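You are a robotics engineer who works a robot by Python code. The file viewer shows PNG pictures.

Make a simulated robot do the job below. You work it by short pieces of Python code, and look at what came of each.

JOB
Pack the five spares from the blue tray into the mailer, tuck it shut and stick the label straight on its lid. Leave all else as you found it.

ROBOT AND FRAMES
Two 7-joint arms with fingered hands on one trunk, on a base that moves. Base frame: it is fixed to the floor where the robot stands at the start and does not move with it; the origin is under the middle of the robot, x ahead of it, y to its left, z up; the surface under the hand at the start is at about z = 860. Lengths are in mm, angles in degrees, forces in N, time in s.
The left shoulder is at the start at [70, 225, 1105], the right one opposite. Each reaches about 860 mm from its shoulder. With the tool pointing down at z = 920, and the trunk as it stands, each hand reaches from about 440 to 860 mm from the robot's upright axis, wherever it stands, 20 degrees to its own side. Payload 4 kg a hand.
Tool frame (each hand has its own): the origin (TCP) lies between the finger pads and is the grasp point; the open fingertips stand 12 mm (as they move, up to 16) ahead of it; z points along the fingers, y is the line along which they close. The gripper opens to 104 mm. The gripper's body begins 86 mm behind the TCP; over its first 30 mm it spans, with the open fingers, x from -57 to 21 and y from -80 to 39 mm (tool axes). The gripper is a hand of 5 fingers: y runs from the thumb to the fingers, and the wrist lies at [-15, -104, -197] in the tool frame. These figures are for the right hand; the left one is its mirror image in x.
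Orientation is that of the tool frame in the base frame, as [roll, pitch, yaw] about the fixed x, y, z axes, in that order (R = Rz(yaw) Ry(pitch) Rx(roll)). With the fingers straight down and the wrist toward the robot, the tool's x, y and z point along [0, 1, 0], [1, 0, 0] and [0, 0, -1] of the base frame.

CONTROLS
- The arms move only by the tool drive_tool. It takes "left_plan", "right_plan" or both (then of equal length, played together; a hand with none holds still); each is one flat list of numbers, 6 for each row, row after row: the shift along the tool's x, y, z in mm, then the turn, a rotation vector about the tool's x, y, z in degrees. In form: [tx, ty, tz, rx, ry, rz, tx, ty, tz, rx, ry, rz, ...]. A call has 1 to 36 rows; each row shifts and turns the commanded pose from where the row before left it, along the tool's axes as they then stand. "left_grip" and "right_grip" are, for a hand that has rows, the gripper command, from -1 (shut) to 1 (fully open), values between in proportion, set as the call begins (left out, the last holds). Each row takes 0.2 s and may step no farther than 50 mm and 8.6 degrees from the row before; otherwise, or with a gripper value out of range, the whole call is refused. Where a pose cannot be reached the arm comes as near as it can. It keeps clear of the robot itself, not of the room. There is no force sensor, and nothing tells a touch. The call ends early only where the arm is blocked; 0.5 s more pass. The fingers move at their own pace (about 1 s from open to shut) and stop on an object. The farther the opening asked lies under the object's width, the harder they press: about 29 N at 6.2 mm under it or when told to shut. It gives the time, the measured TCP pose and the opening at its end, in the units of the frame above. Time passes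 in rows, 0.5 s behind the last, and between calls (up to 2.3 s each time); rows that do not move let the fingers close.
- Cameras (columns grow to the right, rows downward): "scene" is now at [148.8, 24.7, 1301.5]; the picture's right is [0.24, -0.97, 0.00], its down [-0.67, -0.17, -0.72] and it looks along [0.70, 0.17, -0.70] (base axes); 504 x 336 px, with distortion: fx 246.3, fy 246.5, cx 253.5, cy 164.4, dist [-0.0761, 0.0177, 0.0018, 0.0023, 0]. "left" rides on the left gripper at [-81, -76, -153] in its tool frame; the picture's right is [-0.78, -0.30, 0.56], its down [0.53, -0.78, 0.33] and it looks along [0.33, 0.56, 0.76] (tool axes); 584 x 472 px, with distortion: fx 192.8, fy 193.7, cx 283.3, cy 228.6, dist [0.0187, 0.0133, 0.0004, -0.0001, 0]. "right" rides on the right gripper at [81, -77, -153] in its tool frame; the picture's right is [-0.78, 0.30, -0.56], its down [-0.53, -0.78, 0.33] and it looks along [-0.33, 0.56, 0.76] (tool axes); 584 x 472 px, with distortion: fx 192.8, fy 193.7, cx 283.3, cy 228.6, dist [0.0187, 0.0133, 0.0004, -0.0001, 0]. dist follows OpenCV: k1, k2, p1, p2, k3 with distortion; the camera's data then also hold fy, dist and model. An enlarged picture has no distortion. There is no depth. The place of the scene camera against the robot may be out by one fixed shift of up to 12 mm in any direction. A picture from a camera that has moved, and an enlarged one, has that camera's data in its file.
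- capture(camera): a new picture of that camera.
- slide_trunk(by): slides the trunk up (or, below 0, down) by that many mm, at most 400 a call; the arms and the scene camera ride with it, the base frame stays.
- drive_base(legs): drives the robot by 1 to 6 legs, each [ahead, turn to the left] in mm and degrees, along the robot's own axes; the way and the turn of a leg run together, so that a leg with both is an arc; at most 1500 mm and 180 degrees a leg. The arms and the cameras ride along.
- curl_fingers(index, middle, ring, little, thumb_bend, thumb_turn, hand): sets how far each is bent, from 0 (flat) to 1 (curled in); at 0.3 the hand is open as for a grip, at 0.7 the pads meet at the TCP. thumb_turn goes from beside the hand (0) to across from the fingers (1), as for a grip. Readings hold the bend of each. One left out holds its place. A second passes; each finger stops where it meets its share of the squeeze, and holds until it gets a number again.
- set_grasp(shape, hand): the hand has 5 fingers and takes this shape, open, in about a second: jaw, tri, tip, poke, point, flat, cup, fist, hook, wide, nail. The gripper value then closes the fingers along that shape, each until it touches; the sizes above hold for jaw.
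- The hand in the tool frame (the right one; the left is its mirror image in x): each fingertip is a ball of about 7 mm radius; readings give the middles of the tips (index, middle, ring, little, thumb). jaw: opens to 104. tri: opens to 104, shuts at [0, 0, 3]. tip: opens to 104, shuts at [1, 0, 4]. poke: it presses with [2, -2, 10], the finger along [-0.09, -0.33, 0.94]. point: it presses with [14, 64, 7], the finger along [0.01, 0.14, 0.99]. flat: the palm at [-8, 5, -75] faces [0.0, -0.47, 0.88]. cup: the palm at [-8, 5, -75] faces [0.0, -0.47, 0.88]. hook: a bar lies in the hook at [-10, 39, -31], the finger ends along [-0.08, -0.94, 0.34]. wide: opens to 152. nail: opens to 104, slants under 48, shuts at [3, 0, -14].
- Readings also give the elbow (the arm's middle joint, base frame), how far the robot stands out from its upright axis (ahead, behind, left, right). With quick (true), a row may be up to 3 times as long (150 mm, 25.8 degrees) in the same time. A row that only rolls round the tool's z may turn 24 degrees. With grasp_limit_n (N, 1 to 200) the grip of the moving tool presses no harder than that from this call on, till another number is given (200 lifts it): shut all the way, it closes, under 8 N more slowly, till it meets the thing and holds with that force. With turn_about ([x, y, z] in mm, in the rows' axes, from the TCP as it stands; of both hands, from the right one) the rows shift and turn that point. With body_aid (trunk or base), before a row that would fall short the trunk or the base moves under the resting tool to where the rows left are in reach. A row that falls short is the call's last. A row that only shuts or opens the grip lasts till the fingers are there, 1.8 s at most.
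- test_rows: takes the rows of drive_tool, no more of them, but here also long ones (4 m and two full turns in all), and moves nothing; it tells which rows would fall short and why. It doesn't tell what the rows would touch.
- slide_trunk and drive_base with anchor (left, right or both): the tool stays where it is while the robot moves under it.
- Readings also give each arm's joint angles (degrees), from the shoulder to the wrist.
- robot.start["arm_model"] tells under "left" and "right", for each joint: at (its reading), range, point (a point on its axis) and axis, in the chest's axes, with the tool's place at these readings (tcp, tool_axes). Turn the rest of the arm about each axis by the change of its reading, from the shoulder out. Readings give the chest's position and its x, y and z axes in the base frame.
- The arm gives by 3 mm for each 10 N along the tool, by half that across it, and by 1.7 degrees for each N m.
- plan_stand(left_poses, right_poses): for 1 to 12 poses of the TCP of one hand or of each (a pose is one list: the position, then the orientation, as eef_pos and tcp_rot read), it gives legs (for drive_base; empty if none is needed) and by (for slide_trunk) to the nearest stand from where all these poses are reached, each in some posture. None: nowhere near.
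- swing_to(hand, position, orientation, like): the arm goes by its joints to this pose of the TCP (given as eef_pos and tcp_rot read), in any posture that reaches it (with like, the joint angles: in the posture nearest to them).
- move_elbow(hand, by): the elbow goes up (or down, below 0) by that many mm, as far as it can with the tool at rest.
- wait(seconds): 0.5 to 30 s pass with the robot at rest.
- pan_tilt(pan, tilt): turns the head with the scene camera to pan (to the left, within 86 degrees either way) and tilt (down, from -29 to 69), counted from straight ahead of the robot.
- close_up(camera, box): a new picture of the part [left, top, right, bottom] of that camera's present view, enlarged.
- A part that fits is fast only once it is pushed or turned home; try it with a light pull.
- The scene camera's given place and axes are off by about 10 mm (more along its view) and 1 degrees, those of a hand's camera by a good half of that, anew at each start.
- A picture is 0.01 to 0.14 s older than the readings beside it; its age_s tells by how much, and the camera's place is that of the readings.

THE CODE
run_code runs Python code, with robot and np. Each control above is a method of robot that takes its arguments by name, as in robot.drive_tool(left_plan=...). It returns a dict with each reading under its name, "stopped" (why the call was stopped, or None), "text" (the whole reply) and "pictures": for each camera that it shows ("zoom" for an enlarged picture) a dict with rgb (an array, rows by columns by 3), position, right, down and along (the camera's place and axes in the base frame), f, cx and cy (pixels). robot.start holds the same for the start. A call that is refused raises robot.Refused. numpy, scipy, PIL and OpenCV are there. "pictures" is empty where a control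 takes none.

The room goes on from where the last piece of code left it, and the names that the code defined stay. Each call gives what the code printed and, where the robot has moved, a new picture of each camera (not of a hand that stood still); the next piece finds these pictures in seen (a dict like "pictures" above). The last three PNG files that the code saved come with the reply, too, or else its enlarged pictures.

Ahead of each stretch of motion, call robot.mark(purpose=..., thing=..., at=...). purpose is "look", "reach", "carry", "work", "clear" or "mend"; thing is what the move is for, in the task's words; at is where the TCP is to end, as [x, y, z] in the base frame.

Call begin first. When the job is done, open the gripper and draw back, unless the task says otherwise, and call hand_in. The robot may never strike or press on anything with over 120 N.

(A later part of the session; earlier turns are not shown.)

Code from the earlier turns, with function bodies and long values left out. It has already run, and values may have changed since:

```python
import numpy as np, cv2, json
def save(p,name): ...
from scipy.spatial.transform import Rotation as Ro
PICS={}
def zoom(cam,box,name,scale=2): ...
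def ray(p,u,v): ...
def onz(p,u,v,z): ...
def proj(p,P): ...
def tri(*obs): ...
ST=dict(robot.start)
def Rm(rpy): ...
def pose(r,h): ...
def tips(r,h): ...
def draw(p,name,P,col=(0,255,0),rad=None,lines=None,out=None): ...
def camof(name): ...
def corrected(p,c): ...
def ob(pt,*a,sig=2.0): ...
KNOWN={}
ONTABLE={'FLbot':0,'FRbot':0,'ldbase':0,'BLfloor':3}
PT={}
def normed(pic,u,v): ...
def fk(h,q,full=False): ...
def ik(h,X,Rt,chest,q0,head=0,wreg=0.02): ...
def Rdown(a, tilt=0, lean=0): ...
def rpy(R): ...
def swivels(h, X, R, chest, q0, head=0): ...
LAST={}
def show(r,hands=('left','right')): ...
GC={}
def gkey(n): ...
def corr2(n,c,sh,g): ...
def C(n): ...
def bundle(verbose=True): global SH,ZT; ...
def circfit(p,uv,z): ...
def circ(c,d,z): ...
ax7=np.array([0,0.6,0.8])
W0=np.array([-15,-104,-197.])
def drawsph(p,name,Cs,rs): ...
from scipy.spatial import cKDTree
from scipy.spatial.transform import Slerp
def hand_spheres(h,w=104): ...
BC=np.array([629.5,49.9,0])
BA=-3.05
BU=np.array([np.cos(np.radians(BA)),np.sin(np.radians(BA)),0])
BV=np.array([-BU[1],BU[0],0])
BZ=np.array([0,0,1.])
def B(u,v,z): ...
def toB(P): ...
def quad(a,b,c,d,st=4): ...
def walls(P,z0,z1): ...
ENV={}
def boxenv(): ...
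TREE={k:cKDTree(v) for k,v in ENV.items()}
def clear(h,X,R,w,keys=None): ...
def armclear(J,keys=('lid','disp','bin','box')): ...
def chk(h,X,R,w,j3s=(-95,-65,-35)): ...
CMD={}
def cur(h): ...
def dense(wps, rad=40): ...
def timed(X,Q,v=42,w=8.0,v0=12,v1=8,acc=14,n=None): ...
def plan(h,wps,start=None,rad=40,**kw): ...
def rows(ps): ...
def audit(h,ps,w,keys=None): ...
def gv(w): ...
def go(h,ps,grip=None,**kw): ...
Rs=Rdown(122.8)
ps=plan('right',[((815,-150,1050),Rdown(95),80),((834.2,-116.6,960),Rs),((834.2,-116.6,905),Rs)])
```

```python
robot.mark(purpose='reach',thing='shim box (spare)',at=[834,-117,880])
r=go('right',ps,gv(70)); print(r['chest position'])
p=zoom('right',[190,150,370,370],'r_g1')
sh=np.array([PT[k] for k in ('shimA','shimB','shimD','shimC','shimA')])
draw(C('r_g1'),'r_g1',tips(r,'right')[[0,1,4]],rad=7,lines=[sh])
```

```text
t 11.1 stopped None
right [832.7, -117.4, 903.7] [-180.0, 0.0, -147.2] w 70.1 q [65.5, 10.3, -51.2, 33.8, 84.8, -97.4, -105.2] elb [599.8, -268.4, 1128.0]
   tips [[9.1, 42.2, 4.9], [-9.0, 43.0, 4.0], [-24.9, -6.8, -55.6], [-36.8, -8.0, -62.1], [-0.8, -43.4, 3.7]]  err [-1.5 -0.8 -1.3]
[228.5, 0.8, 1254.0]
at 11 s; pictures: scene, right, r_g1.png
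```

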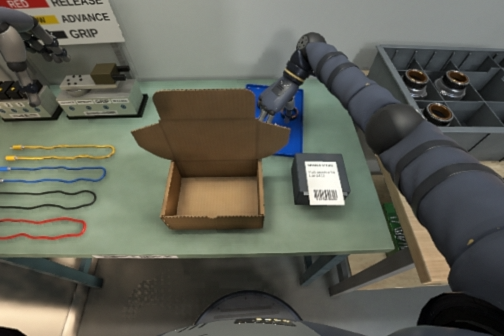

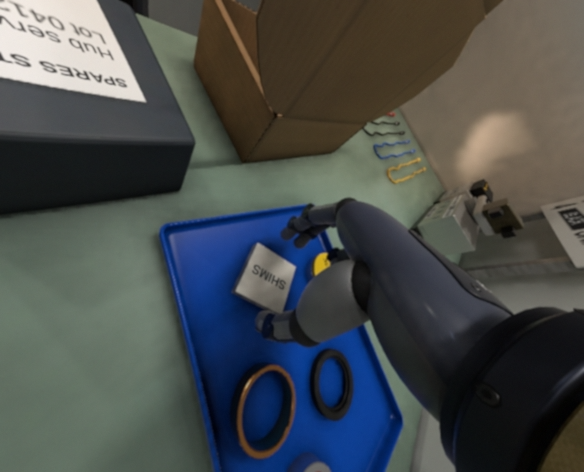

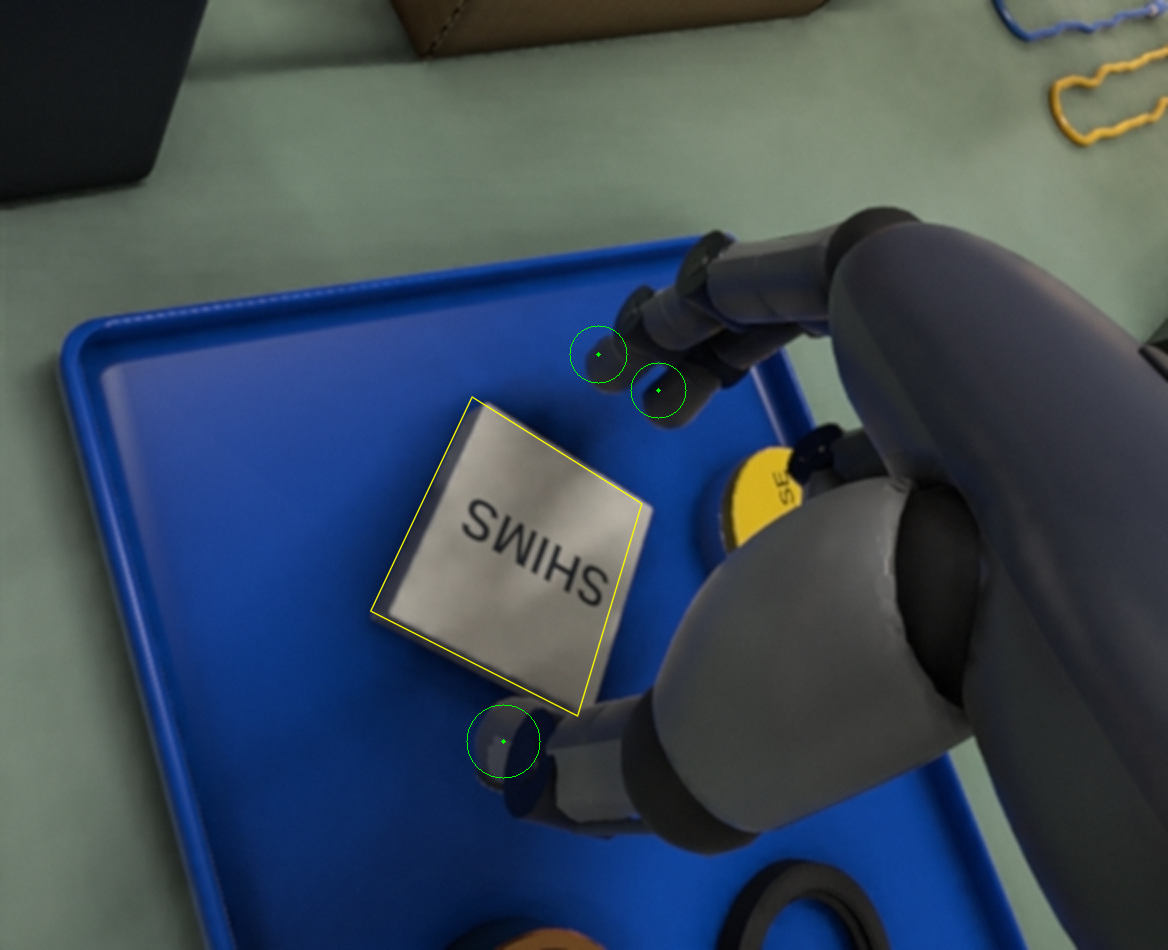

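```python
t=tips(LAST,'right')
for i,n in zip((0,1,4),'imt'): KNOWN['R1'+n]=t[i]
ob('shimA',('r_g1',390,612));ob('shimB',('r_g1',487,402));ob('shimD',('r_g1',653,510))
ob('R1i',('r_g1',613,364),sig=4);ob('R1m',('r_g1',672,398),sig=4)
p=zoom('right',[90,0,330,190],'r_g1b')
draw(C('r_g1b'),'o1',[PT[k] for k in ('labTL','labTR','BRtop','FRtop','FRbot','BLtop')])
p=zoom('scene',[235,40,355,170],'s_g1');draw(C('s_g1'),'o2',t[[0,1,4]],rad=7)
```

```text
at 11 s; pictures: o1.png, s_g1.png, o2.png
```

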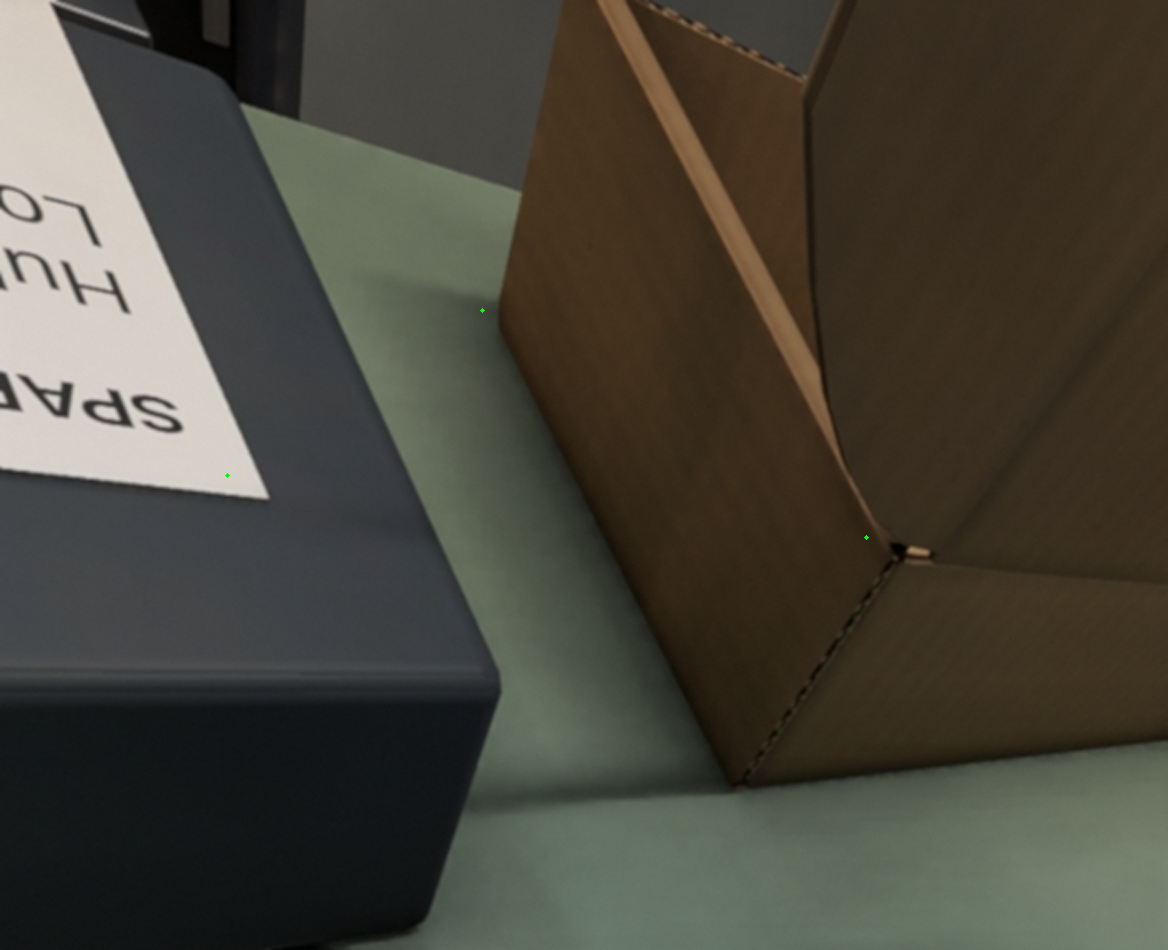

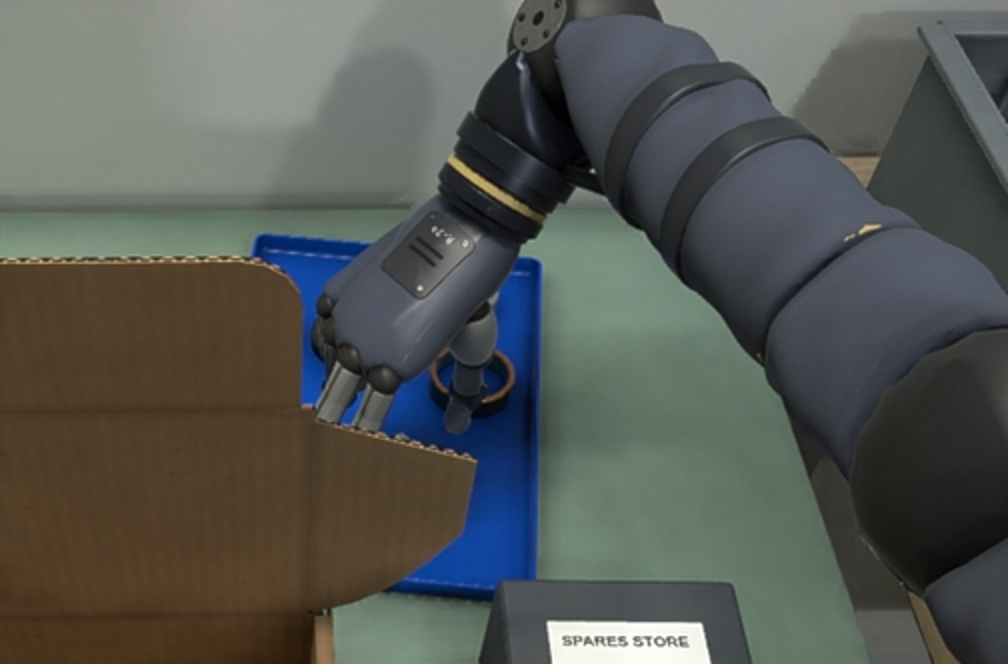

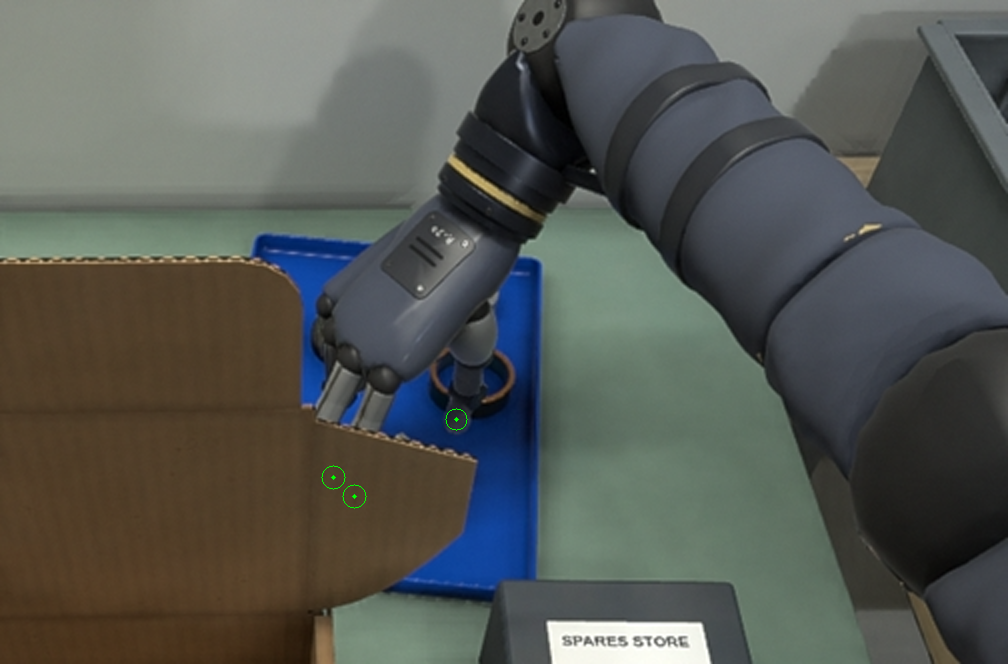

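```python
p,R=cur('right');print(R.T@(PICS['r_g1']['position']-p),R.T@PICS['r_g1']['along'])
p,R=pose(ST,'right');print(R.T@(PICS['r0']['position']-p),R.T@PICS['r0']['along'])
ob('labTL',('r_g1b',269,498));ob('FRbot',('r_g1b',499,322),sig=5);ob('BRtop',('r_g1b',893,547),sig=4)
ob('BRbot',('r_g1b',738,788),('r_box',770,688),sig=4);ONTABLE['BRbot']=0
ob('R1t',('s_g1',457,420),sig=2)
bundle()
for n in PT:
    if n not in KNOWN: print(n,PT[n])
print({k:np.round(v,2).tolist() for k,v in GC.items()})
```

```text
[  78.8  -76.  -152.8] [-0.3  0.6  0.8]
[  82.1  -77.3 -152.7] [-0.3  0.6  0.8]
cost 33.06704029775546 ZT 860.8934441880511 SH [-0.2 -4.8 -4.1]
scene [3.36, 8.63, -3.76, -0.0, 0.56, -0.16]
right [-0.23, -5.11, 6.2, 0.36, 0.02, -0.48]
left [-0.16, 5.28, -10.01, 0.06, -0.02, 0.13]
big [('l_b1', 'BLtop', [2.8, -5.0]), ('r_box', 'BRbot', [-1.3, -6.1])]
BLfloor [702.5 148.3 863.8]
BLtop [707.1 156.4 938.7]
BRtop [694.7 -61.4 939.9]
FLbot [563.5 162.6 861. ]
FLtop [563.7 162.4 939.5]
FRbot [552.1 -54.1 860.9]
FRtop [552.1 -54.3 939.7]
barL [ 596.4 -148.7  932.5]
barR [ 589.2 -248.5  932.5]
blkFLb [ 607.  -141.1  861.2]
blkR [1096.6  487.6 1059.9]
labBL [ 571.8 -158.2  934.2]
labBR [ 566.  -234.5  933.8]
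labTL [ 685.9 -167.5  934.8]
ldbase [943.9 301.3 860.8]
lidTL [ 705.8  144.4 1078.9]
lidTR [ 695.1  -49.9 1079.5]
notchL [558.9  65.6 938.1]
notchR [557.5  43.6 938.2]
shimA [ 826.  -153.4  875. ]
shimB [ 796.3 -107.4  874.8]
signBR [1088.9  318.9 1040.3]
so1 [952.7 509.9 910.2]
so2 [950.2 454.  910.2]
so3 [947.4 397.9 910.3]
so4 [944.7 342.  910.1]
trayBR [1024.9 -238.5  875.4]
wingL [ 708.8  212.7 1047.6]
wingR [ 692.1 -117.9 1048. ]
yelR [1095.7  487.3 1104.2]
brg [ 996.3 -178.4  878.5]
bush [ 915.8 -173.8  879.5]
grease [870.  -38.8 881.4]
labTR [ 679.5 -243.4  935.3]
seal [ 962.8 -103.6  874.3]
shimC [ 872.5 -123.7  875.1]
shimD [842.4 -77.9 874.7]
trayBL [1064.1  -46.3  875.3]
BRbot [696.5 -61.2 860.9]
{('left', np.float64(418.6), np.float64(225.6), np.float64(1181.3)): [-0.05, 0.38, 0.03, 0.0, 0.02, 0.05], ('left', np.float64(646.7), np.float64(225.6), np.float64(1331.3)): [0.04, -0.24, -0.12, -0.0, -0.02, -0.05], ('right', np.float64(445.7), np.float64(-122.9), np.float64(1199.4)): [0.4, -0.08, 0.15, 0.02, -0.02, 0.04], ('right', np.float64(674.0), np.float64(-122.4), np.float64(1350.4)): [0.48, 0.4, 0.35, -0.05, 0.08, -0.02], ('scene', np.float64(148.8), np.float64(24.7), np.float64(1301.5)): [0.17, 0.15, 0.04, -0.0, -0.0, 0.02], ('scene', np.float64(364.3), np.float64(-6.0), np.float64(1430.9)): [-0.19, -0.02, -0.04, -0.01, -0.0, -0.03], ('right', np.float64(807.6), np.float64(-224.0), np.float64(1056.5)): [-1.31, -0.45, -0.45, 0.03, -0.04, -0.03], ('scene', np.float64(364.5), np.float64(-5.8), np.float64(1431.1)): [0.06, -0.03, -0.02, 0.01, 0.01, 0.0]}
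at 11 s; pictures: none, as the robot has not moved
```

```python
def est(h,k=0.5):
    p,R=cur(h)
    if h in CMD and np.linalg.norm(CMD[h][0]-p)<5:
        pc,Rc=CMD[h]; return pc+(p-pc)*k, Rc@Ro.from_rotvec(k*Ro.from_matrix(Rc.T@R).as_rotvec()).as_matrix()
    return p,R
def shut(h,f,grip=-1,n=1):
    r=robot.drive_tool(**{h+'_plan':[0.]*6*n,h+'_grip':grip},grasp_limit_n=f); show(r,(h,)); print('   tips',r[h+'_fingertips']); return r
BC=np.array([629.4,50.7,0])
ps=plan('right',[((834.3,-115.6,876.8),Rs)],start=est('right'),v=16,v1=5)
r=go('right',ps)
r=shut('right',10)
def carry(X,R,a_in,dest,a=-3.05,via=None):
    return [(np.array(X)+[0,-3,60],R,40),(via or ((725,-212,992),Rdown(a_in),70)),((606,-150,985),Rdown(40),70),(B(-12,dest[1]-25,972),Rdown(10),40),(B(dest[0],dest[1],935),Rdown(a),25),(B(*dest),Rdown(a))]
pc=plan('right',carry(CMD['right'][0],Rs,75,(3,35,878)),start=est('right'),v1=5)
audit('right',pc,56)
```

```text
t 12.1 stopped None
right [834.4, -116.0, 876.4] [179.9, 0.0, -147.3] w 70.1 q [65.5, 7.5, -51.5, 26.5, 83.7, -95.1, -110.1] elb [604.0, -250.0, 1131.5]
   tips [[9.1, 42.2, 4.9], [-8.7, 41.3, 4.2], [-24.9, -6.8, -55.6], [-36.8, -8.0, -62.1], [-0.8, -43.4, 3.7]]  err [ 0.1 -0.4 -0.4]
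t 13.4 stopped None
right [834.4, -116.2, 876.7] [-180.0, 0.0, -147.3] w 50.1 q [65.4, 7.5, -51.5, 26.7, 83.6, -95.1, -110.0] elb [604.2, -253.1, 1128.4]
   tips [[7.7, 32.2, 3.9], [-7.4, 32.1, 4.6], [-24.6, -6.7, -57.9], [-36.0, -8.2, -63.6], [-0.6, -32.7, 2.4]]
21 rows {'box': (13, 'row', 20, 'sph', 22), 'lid': (11, 'row', 10, 'sph', 21), 'disp': (38, 'row', 7, 'sph', 17), 'tray': (30, 'row', 0, 'sph', 19), 'bin': (160, 'row', 7, 'sph', 0)}
   every row is in reach
at 13 s; pictures: scene, right
```

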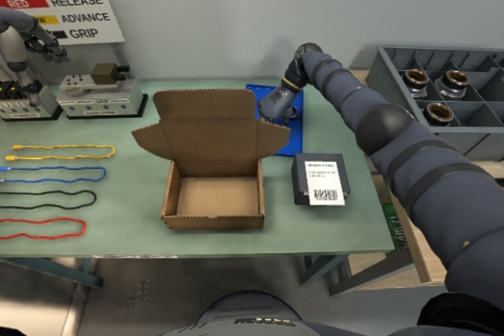

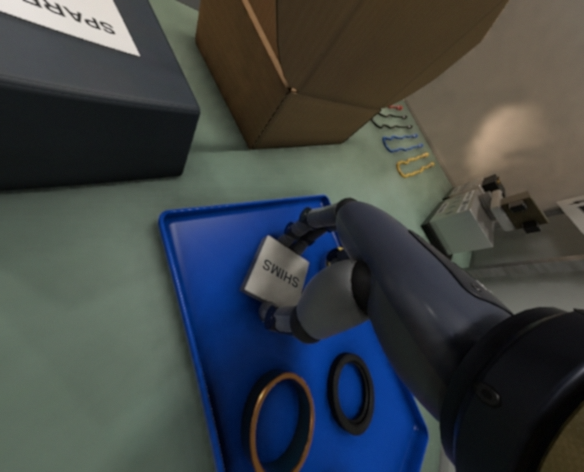

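```python
def carry(X,R,Rvia,dest,a=-3.05,up=(0,-3,60)):
    return [(np.array(X)+up,R,40),((735,-228,992),Rvia,70),((598,-195,988),Rdown(45),70),(B(-22,dest[1]-40,975),Rdown(12),45),(B(dest[0],dest[1],940),Rdown(a),25),(B(*dest),Rdown(a))]
pc=plan('right',carry(CMD['right'][0],Rs,Rdown(75),(3,35,877.5)),start=est('right'),v1=5)
audit('right',pc,56)
ch=np.array(LAST['chest position']);q=np.array(LAST['right_joint angles'])
for X,R in pc[::2]:
    q,e,J=ik('right',X,R,ch,q); print(np.round(X),np.round(q),round(e,1),np.round(J[3]),armclear(J))
```

```text
22 rows {'box': (13, 'row', 21, 'sph', 22), 'lid': (13, 'row', 20, 'sph', 22), 'disp': (39, 'row', 12, 'sph', 17), 'tray': (30, 'row', 0, 'sph', 19), 'bin': (149, 'row', 8, 'sph', 1)}
   every row is in reach
[ 834. -116.  877.] [  65.    8.  -52.   27.   84.  -95. -110.] 0.0 [ 603. -252. 1128.] {'lid': 79, 'disp': 125, 'bin': 159, 'box': 190}
[ 832. -121.  925.] [  65.   13.  -50.   40.   85.  -99. -100.] 0.0 [ 599. -283. 1130.] {'lid': 106, 'disp': 141, 'bin': 139, 'box': 219}
[ 800. -156.  956.] [ 57.  27. -44.  67.  87. -95. -77.] 0.0 [ 558. -361. 1101.] {'lid': 153, 'disp': 142, 'bin': 87, 'box': 260}
[ 768. -190.  973.] [ 49.  38. -38.  85.  88. -89. -59.] 0.0 [ 511. -416. 1088.] {'lid': 186, 'disp': 166, 'bin': 76, 'box': 295}
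[ 727. -212.  986.] [ 39.  48. -32. 102.  85. -82. -41.] 0.0 [ 457. -461. 1086.] {'lid': 201, 'disp': 193, 'bin': 96, 'box': 316}
[ 669. -212.  990.] [ 27.  57. -25. 121.  78. -74. -18.] 0.0 [ 399. -495. 1093.] {'lid': 204, 'disp': 208, 'bin': 142, 'box': 315}
[ 613. -177.  987.] [ 17.  55. -23. 139.  58. -76.  10.] 0.0 [ 372. -491. 1073.] {'lid': 203, 'disp': 204, 'bin': 196, 'box': 283}
[ 602. -101.  983.] [ 23.  35. -37. 143.  33. -95.  30.] 0.3 [ 420. -405. 1006.] {'lid': 172, 'disp': 145, 'bin': 200, 'box': 225}
[605. -20. 979.] [  28.   17.  -52.  137.   13. -108.   42.] 0.0 [ 460. -305.  977.] {'lid': 145, 'disp': 75, 'bin': 199, 'box': 156}
[615.  55. 965.] [  30.    2.  -62.  123.   -2. -114.   54.] 0.0 [ 474. -219.  974.] {'lid': 146, 'disp': 46, 'bin': 242, 'box': 95}
[634.  85. 913.] [  28.   -3.  -65.  109.  -10. -109.   64.] 0.0 [ 461. -192.  968.] {'lid': 133, 'disp': 59, 'bin': 271, 'box': 63}
[634.  85. 878.] [  26.   -1.  -66.  106.  -12. -103.   66.] 0.0 [ 449. -202.  961.] {'lid': 133, 'disp': 67, 'bin': 272, 'box': 54}
at 13 s; pictures: scene
```

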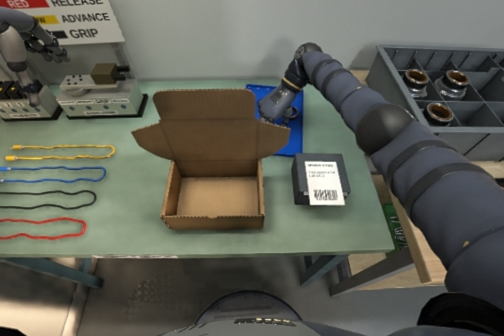

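```python
def carry(X,R,Rvia,dest,a=-3.05,up=(0,-3,60)):
    return [(np.array(X)+up,R,40),((735,-228,992),Rvia,70),((598,-195,988),Rdown(55),70),(B(-20,dest[1]-40,975),Rdown(22),45),(B(dest[0],dest[1],940),Rdown(a),25),(B(*dest),Rdown(a))]
pc=plan('right',carry(CMD['right'][0],Rs,Rdown(78),(2,35,877.5)),start=est('right'),v1=5)
audit('right',pc,56)
robot.mark(purpose='carry',thing='shim box (spare)',at=[float(x) for x in pc[-1][0]])
r=go('right',pc)
zoom('scene',[140,120,300,250],'s_p1')
```

```text
22 rows {'box': (12, 'row', 22, 'sph', 13), 'lid': (14, 'row', 20, 'sph', 22), 'disp': (38, 'row', 12, 'sph', 16), 'tray': (30, 'row', 0, 'sph', 19), 'bin': (148, 'row', 8, 'sph', 1)}
   every row is in reach
t 18.3 stopped None
right [631.2, 88.1, 886.3] [179.9, -0.5, 87.1] w 18.0 q [33.7, 1.4, -72.5, 106.3, -3.3, -105.2, 74.4] elb [486.3, -214.4, 985.2]
   tips [[7.8, 14.7, 2.9], [-9.6, 12.3, 4.4], [-25.3, -7.4, -55.7], [-35.9, -7.5, -62.1], [-0.8, -16.7, 2.8]]  err [-2.1  2.6  8.8]
at 18 s; pictures: scene, right, s_p1.png
```

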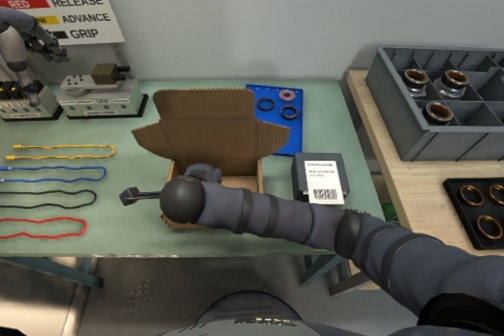

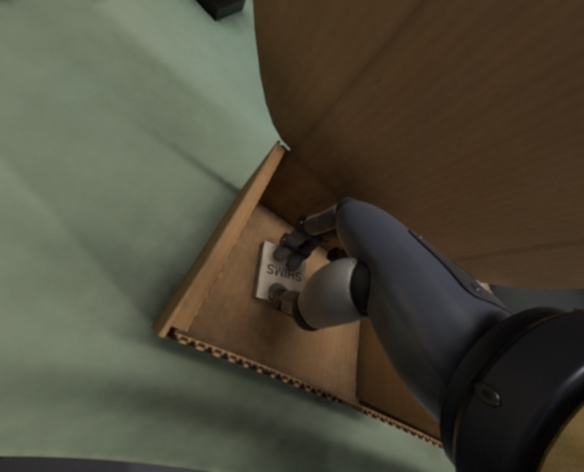

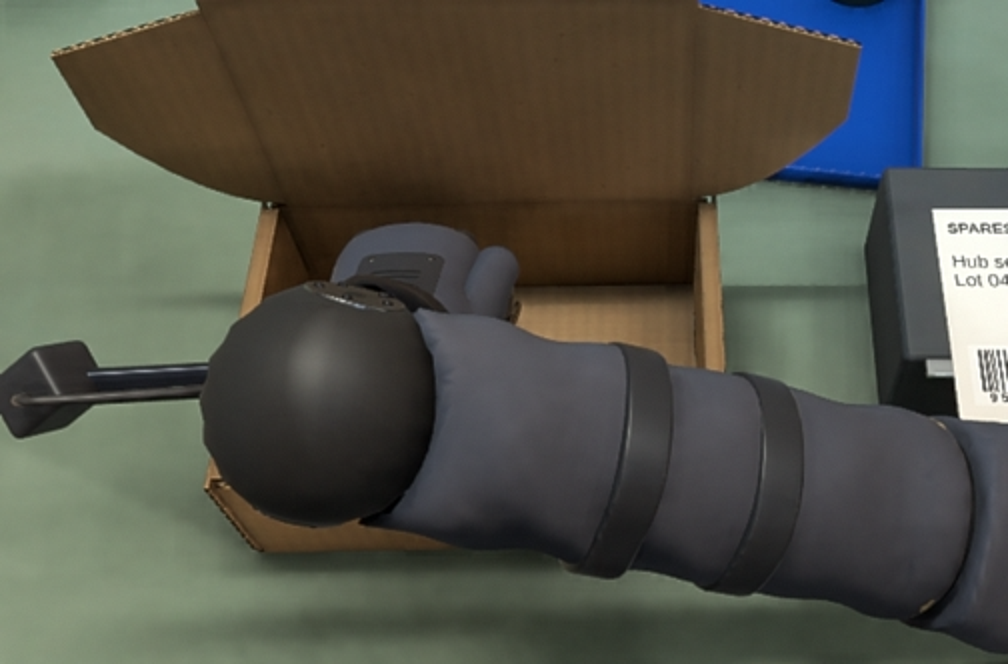

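```python
zoom('right',[200,190,380,360],'r_p1')
print(r['text'][:600])
```

```text
time_s: 18.3
left_eef_pos: [722.3, 305.7, 1181.6]
left_tcp_rot: [179.8, 0.1, 90.0]
left_width: 103.8
left_shape: jaw
left_bend: [0.3, 0.3, 0.3, 0.3, 0.3, 0.97]
left_fingertips: [[-5.8, 58.1, 2.9], [11.4, 59.1, 4.1], [27.7, 59.7, 0.0], [42.8, 56.7, -19.0], [0.1, -58.9, 1.5]]
left_joint angles: [52.8, 46.6, -12.6, 119.7, 55.0, -115.2, 32.8]
left_elbow: [491.3, 463.1, 1129.4]
right_eef_pos: [631.2, 88.1, 886.3]
right_tcp_rot: [179.9, -0.5, 87.1]
right_width: 18.0
right_shape: tri
right_bend: [0.63, 0.66, 0.95, 0.96, 0.62, 1.0]
right_fingertips: [[7.8, 14.7, 2.9], [-9.6, 12.3, 4.4], [-25.3, -7.4,
at 18 s; pictures: r_p1.png
```

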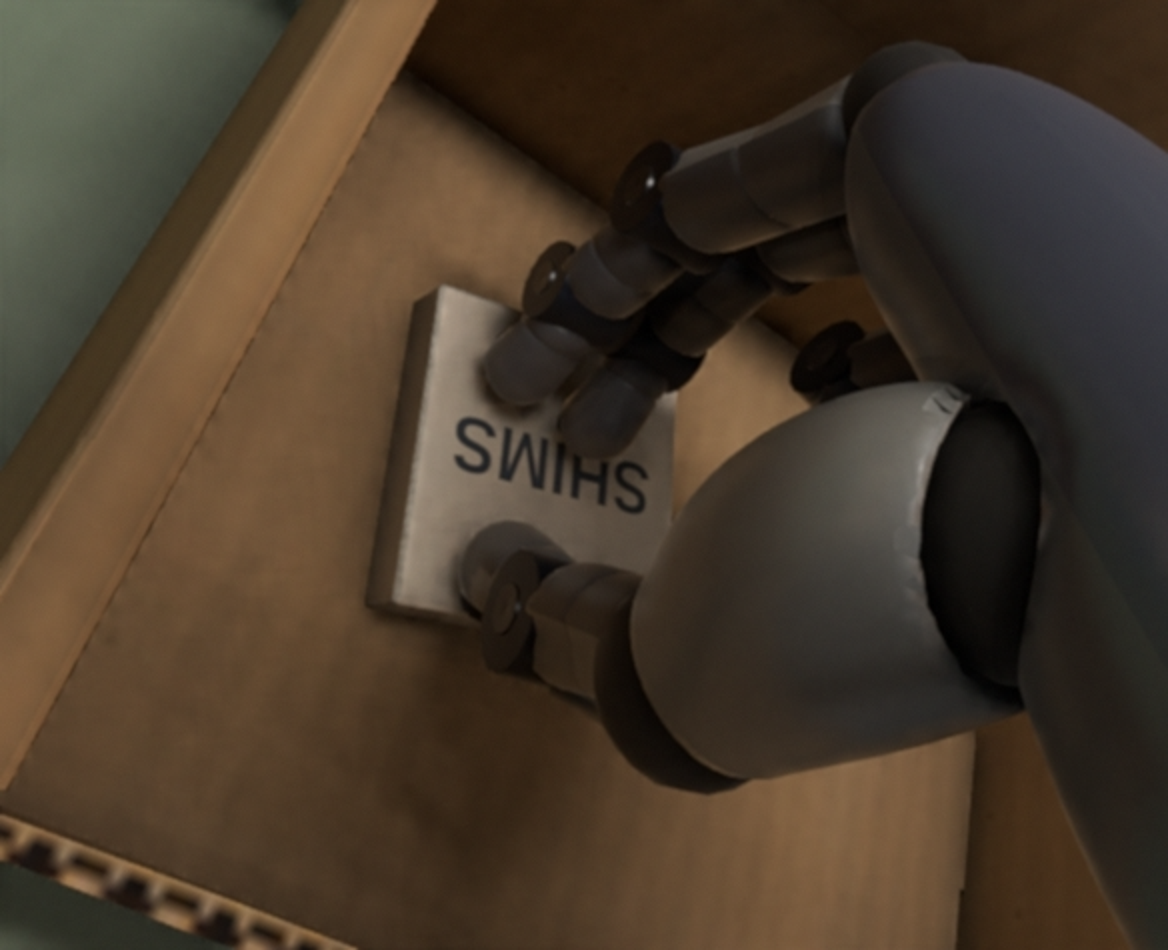

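```python
def back(X,R,Rvia,src,top=25):
    return [(B(src[0],src[1],945),Rdown(-3.05),25),(B(-20,src[1]-40,975),Rdown(22),45),((598,-195,988),Rdown(55),70),((735,-228,992),Rvia,70),(np.array(X)+[0,0,70],R,40),(np.array(X)+[0,0,top],R)]
Xb=np.array([916.3,-174.2,875.5]);Rb=Rdown(30)
ps=plan('right',back(Xb,Rb,Rdown(45),(2,35)),start=CMD['right'],v=46,v0=20)
audit('right',ps,66)
robot.mark(purpose='reach',thing='bush (spare)',at=[916,-174,876])
r=go('right',ps,gv(66))
p=zoom('right',[190,150,370,370],'r_g2')
draw(C('r_g2'),'r_g2',tips(r,'right')[[0,1,4]],rad=7,lines=[circ((916.3,-174.2),53.5,z) for z in (879.5,864)]+[circ((996.8,-178.6),52,879)])
zoom('scene',[140,120,300,250],'s_p1')
```

```text
19 rows {'box': (11, 'row', 0, 'sph', 20), 'lid': (12, 'row', 1, 'sph', 22), 'disp': (39, 'row', 9, 'sph', 16), 'tray': (16, 'row', 19, 'sph', 16), 'bin': (154, 'row', 13, 'sph', 2)}
   every row is in reach
t 22.6 stopped None
right [914.2, -174.5, 902.3] [-179.8, 0.0, 120.2] w 67.6 q [53.6, 27.6, -49.8, 67.4, 55.2, -58.1, -4.2] elb [546.5, -362.1, 1084.7]
   tips [[9.1, 40.0, 3.8], [-9.0, 40.0, 4.3], [-25.3, -7.4, -55.7], [-35.9, -7.5, -62.1], [0.6, -40.5, 3.4]]  err [-2.1 -0.3  1.8]
at 23 s; pictures: scene, right, r_g2.png, s_p1.png
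```

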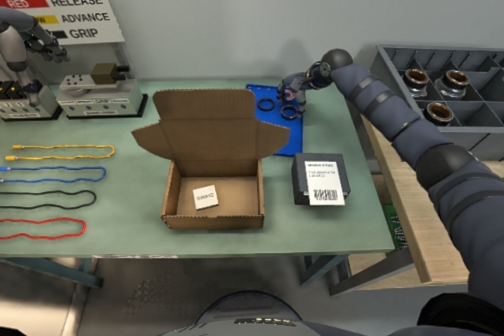

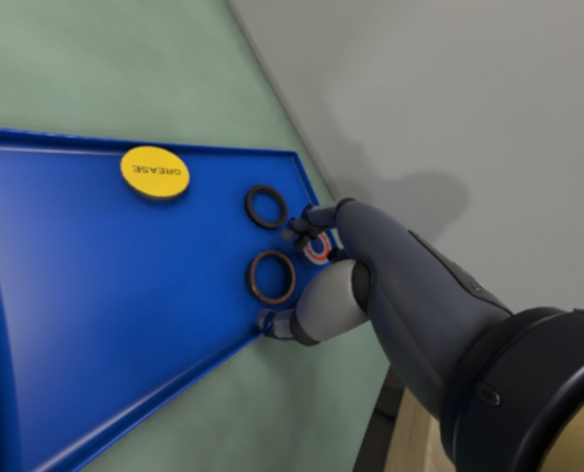

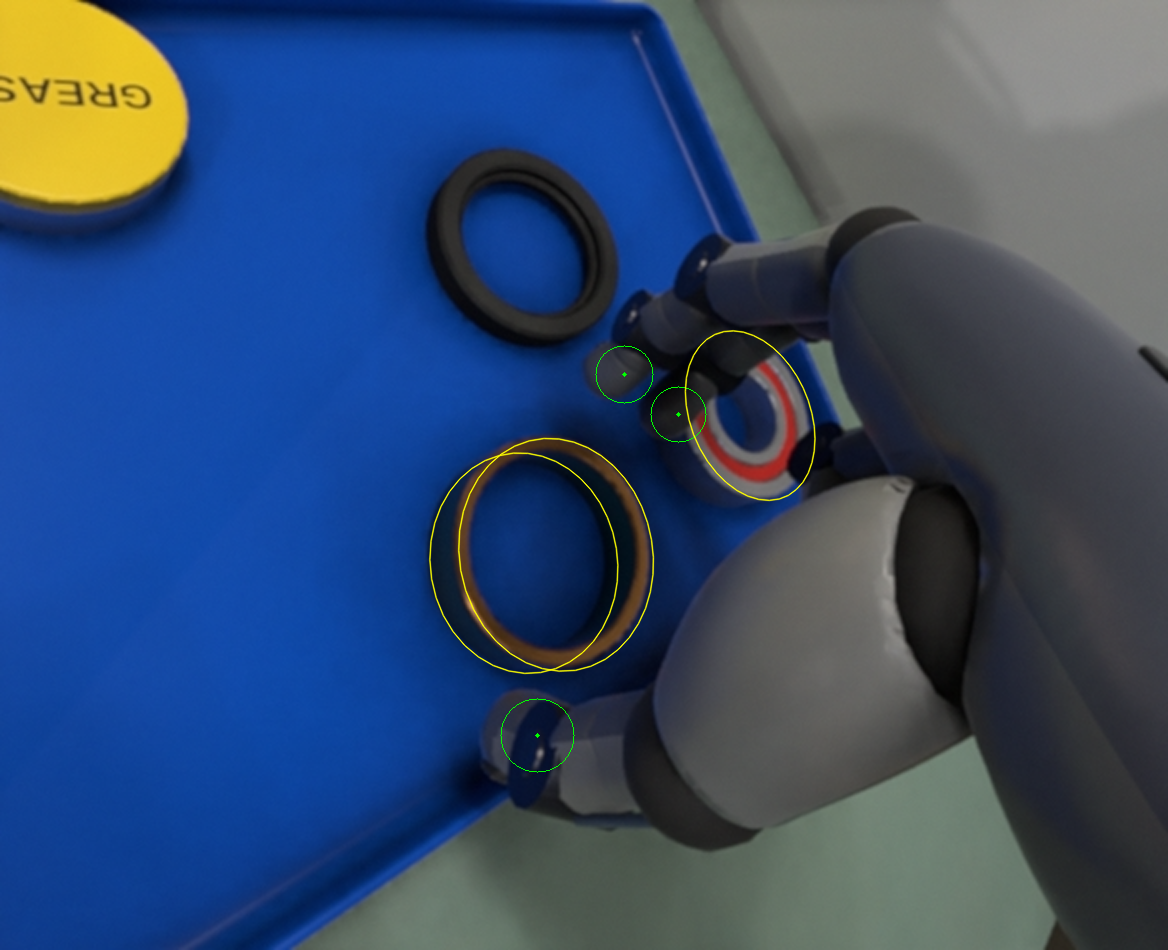

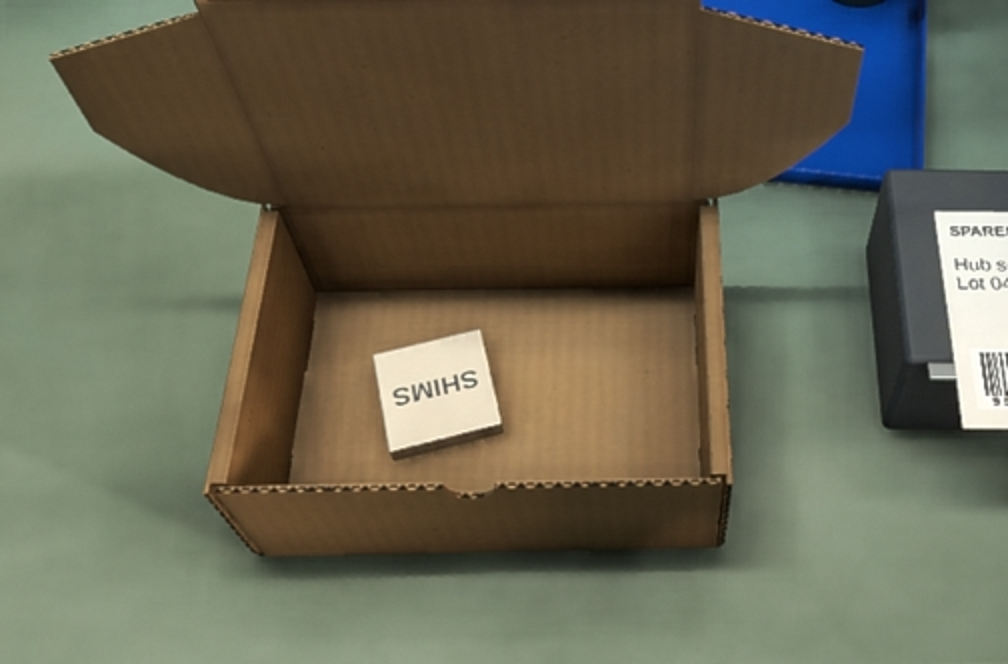

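```python
Sp=C('s_p1');shc=np.mean([onz(Sp,u,v,875) for u,v in [(373,355),(480,330),(502,424),(392,452)]],0);print('shim in box',toB(shc))
ps=plan('right',[(Xb+[0,0,-0.3],Rb)],start=est('right'),v=16,v1=5)
r=go('right',ps)
r=shut('right',12)
p=zoom('right',[220,190,350,350],'r_g2')
draw(C('r_g2'),'r_g2',tips(r,'right')[[0,1,4]],rad=7,lines=[circ((916.3,-174.2),53.5,z) for z in (879.5,864)])
```

```text
shim in box [  6.  30. 875.]
t 23.3 stopped None
right [915.9, -173.7, 875.8] [-179.8, 0.0, 120.2] w 67.6 q [52.3, 25.9, -50.0, 63.5, 55.0, -54.9, -6.4] elb [547.4, -355.2, 1079.1]
   tips [[9.1, 40.0, 3.8], [-9.0, 40.0, 4.3], [-25.3, -7.4, -55.7], [-35.9, -7.5, -62.1], [0.6, -40.5, 3.4]]  err [-0.4  0.5  0.6]
t 24.6 stopped None
right [916.6, -173.1, 876.0] [-179.8, 0.0, 120.2] w 46.7 q [52.3, 26.0, -50.0, 63.6, 54.9, -54.9, -6.4] elb [544.4, -357.3, 1077.7]
   tips [[8.6, 29.0, 3.9], [-8.5, 28.9, 4.6], [-25.3, -7.5, -56.1], [-35.9, -8.4, -62.2], [0.0, -33.7, 2.9]]
at 25 s; pictures: scene, right, r_g2.png
```

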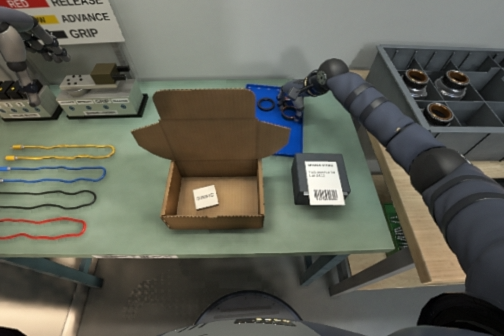

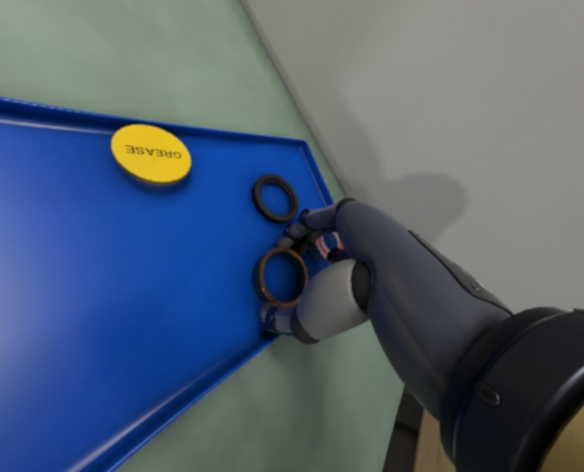

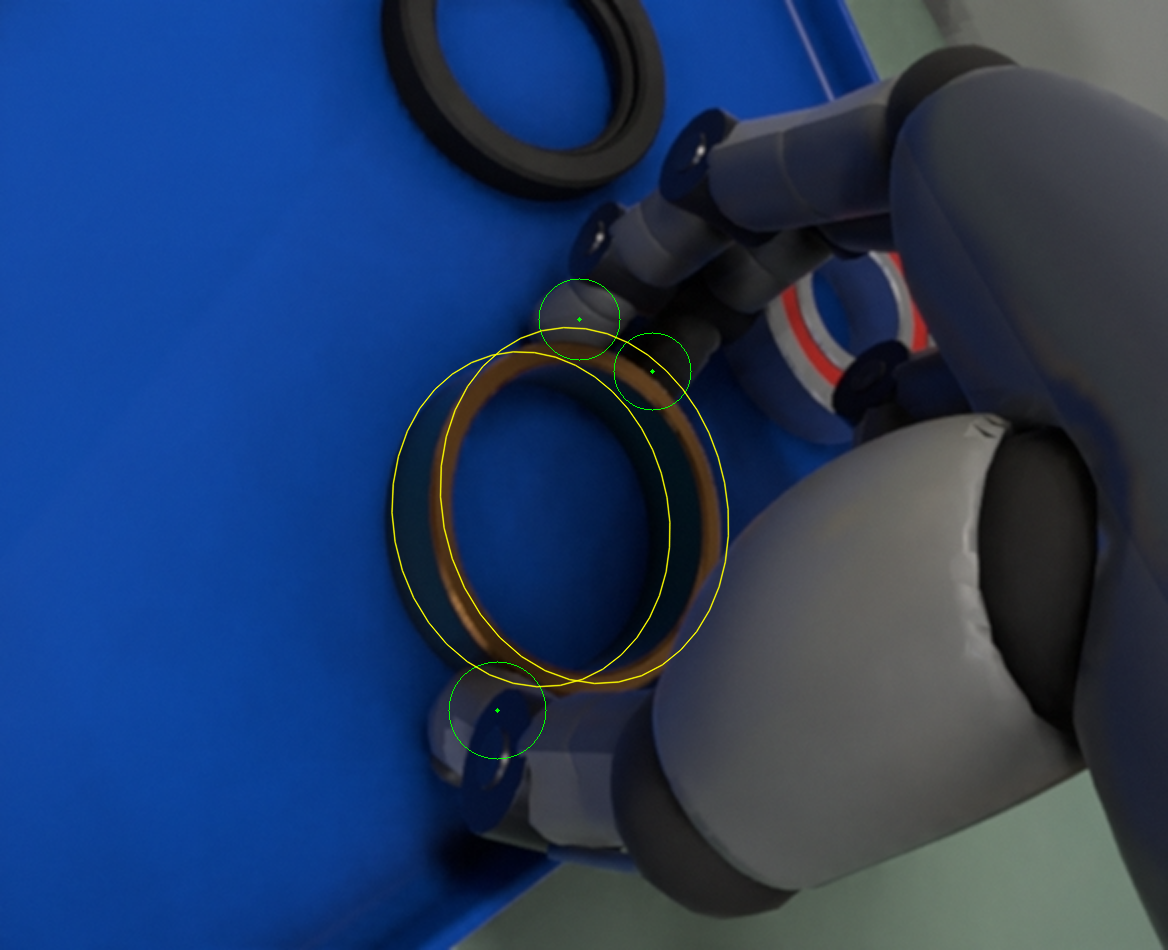

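```python
pc=plan('right',carry(CMD['right'][0],Rb,Rdown(45),(3,-34,876.5)),start=est('right'),v=46,v1=5)
audit('right',pc,52)
robot.mark(purpose='carry',thing='bush (spare)',at=[float(x) for x in pc[-1][0]])
r=go('right',pc)
p=zoom('right',[220,190,350,350],'r_p2')
```

```text
19 rows {'box': (10, 'row', 18, 'sph', 24), 'lid': (14, 'row', 17, 'sph', 21), 'disp': (37, 'row', 10, 'sph', 18), 'tray': (10, 'row', 0, 'sph', 16), 'bin': (154, 'row', 6, 'sph', 2)}
   every row is in reach
t 28.8 stopped None
right [633.0, 16.6, 876.2] [179.7, 0.0, 86.7] w 43.7 q [31.3, 13.5, -70.8, 116.0, -2.0, -103.2, 73.6] elb [473.1, -283.3, 979.7]
   tips [[8.6, 27.8, 4.0], [-8.8, 28.2, 4.4], [-24.6, -5.3, -66.2], [-37.2, -5.5, -71.1], [-0.6, -32.9, 2.7]]  err [ 2.4  0.  -0.3]
at 29 s; pictures: scene, right, r_p2.png
```

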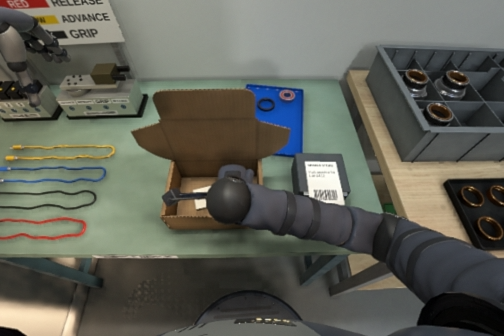

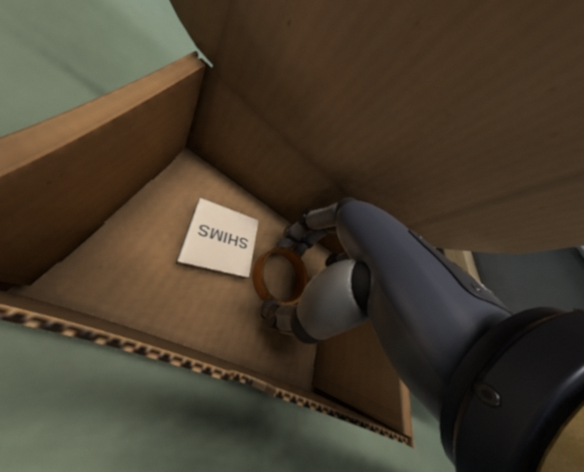

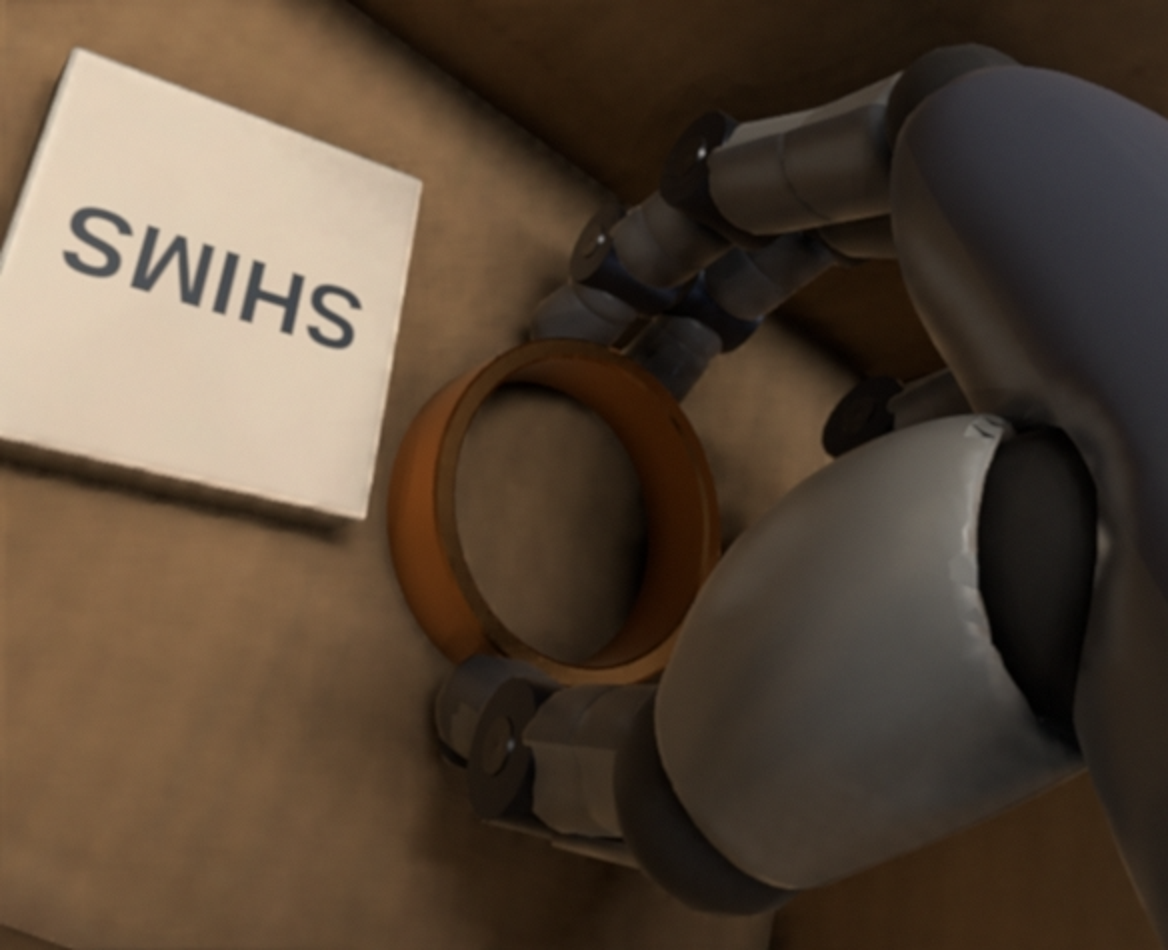

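```python
ch=np.array(LAST['chest position']);print(ch)
ENV['tray']=walls([(788.5,6.5),(1061,-48.5),(1022.5,-235.5),(749.5,-177.5)],864,875);TREE['tray']=cKDTree(ENV['tray'])
cb=np.array([996.8,-178.5,0])
for a in (35,40,45,50,55):
  for l in (-6,-10,-14):
    R=Rdown(a,0,l); zc=871.5+8.5*np.sin(np.radians(-l))
    X=cb+[0,0,zc]-R@np.array([0,1.5,4])
    q,e,J=ik('right',X,R,ch,np.array([65,10,-51,30,60,-50,-40.]))
    print(a,l,np.round(X),round(e,1),np.round(q[3]),clear('right',X,R,60,['tray']),'mid z',round(zc+8.5*np.sin(np.radians(-l)),1))
```

```text
[ 227.1    0.7 1254.2]
35 -6 [ 995. -179.  876.] 0.0 22.0 {'tray': (-2, 18)} mid z 873.3
35 -10 [ 995. -179.  877.] 0.0 30.0 {'tray': (-2, 18)} mid z 874.5
35 -14 [ 995. -179.  877.] 0.0 36.0 {'tray': (-2, 18)} mid z 875.6
40 -6 [ 995. -179.  876.] 0.1 12.0 {'tray': (0, 18)} mid z 873.3
40 -10 [ 995. -179.  877.] 0.0 27.0 {'tray': (0, 18)} mid z 874.5
40 -14 [ 995. -179.  877.] 0.0 34.0 {'tray': (0, 18)} mid z 875.6
45 -6 [ 995. -179.  876.] 3.8 7.0 {'tray': (2, 18)} mid z 873.3
45 -10 [ 995. -179.  877.] 0.0 20.0 {'tray': (2, 18)} mid z 874.5
45 -14 [ 995. -179.  877.] 0.0 31.0 {'tray': (2, 18)} mid z 875.6
50 -6 [ 996. -179.  876.] 8.1 7.0 {'tray': (4, 18)} mid z 873.3
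50 -10 [ 995. -179.  877.] 0.9 8.0 {'tray': (4, 18)} mid z 874.5
50 -14 [ 995. -179.  877.] 0.0 26.0 {'tray': (4, 18)} mid z 875.6
55 -6 [ 996. -179.  876.] 12.7 7.0 {'tray': (7, 18)} mid z 873.3
55 -10 [ 995. -179.  877.] 5.2 7.0 {'tray': (7, 18)} mid z 874.5
55 -14 [ 995. -179.  877.] 0.0 19.0 {'tray': (7, 18)} mid z 875.6
at 29 s; pictures: none, as the robot has not moved
```

```python
robot.mark(purpose='clear',thing='bush (spare)',at=[float(x) for x in B(3,-34,945)])
r=robot.drive_tool(right_plan=[0.]*6,right_grip=gv(60)); show(r,('right',))
Rbr=Rdown(46,0,-12); Xbr=cb+[0,0,872.6]-Rbr@np.array([0,1.5,4])
ps=plan('right',back(Xbr,Rbr,Rdown(48),(3,-34)),start=est('right'),v=46,v0=14)
audit('right',ps,60)
robot.mark(purpose='reach',thing='bearing (spare)',at=[float(x) for x in Xbr])
r=go('right',ps)
p=zoom('right',[190,170,350,370],'r_g3')
draw(C('r_g3'),'r_g3',tips(r,'right')[[0,1,4]],rad=7,lines=[circ(cb,52,z) for z in (879,864)]+[circ((964,-104),57,873)])
zoom('scene',[140,120,300,250],'s_p2')
```

```text
t 30.3 stopped None
right [633.1, 16.8, 876.2] [179.7, -0.1, 86.8] w 60.4 q [31.3, 13.5, -70.8, 116.0, -2.0, -103.1, 73.6] elb [473.1, -283.3, 979.7]
20 rows {'box': (10, 'row', 0, 'sph', 24), 'lid': (11, 'row', 1, 'sph', 21), 'disp': (37, 'row', 8, 'sph', 16), 'tray': (17, 'row', 20, 'sph', 18), 'bin': (152, 'row', 12, 'sph', 2)}
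   every row is in reach
t 34.8 stopped None
right [994.7, -179.9, 900.7] [179.8, 11.8, 136.0] w 60.5 q [64.9, 13.2, -48.4, 32.9, 63.4, -50.3, -44.2] elb [596.8, -285.8, 1130.7]
   tips [[8.7, 36.9, 3.9], [-8.9, 36.5, 4.1], [-25.1, -7.0, -55.9], [-36.2, -8.6, -62.3], [0.5, -38.0, 3.1]]  err [-0.5 -0.9 -0.8]
at 35 s; pictures: scene, right, r_g3.png, s_p2.png
```

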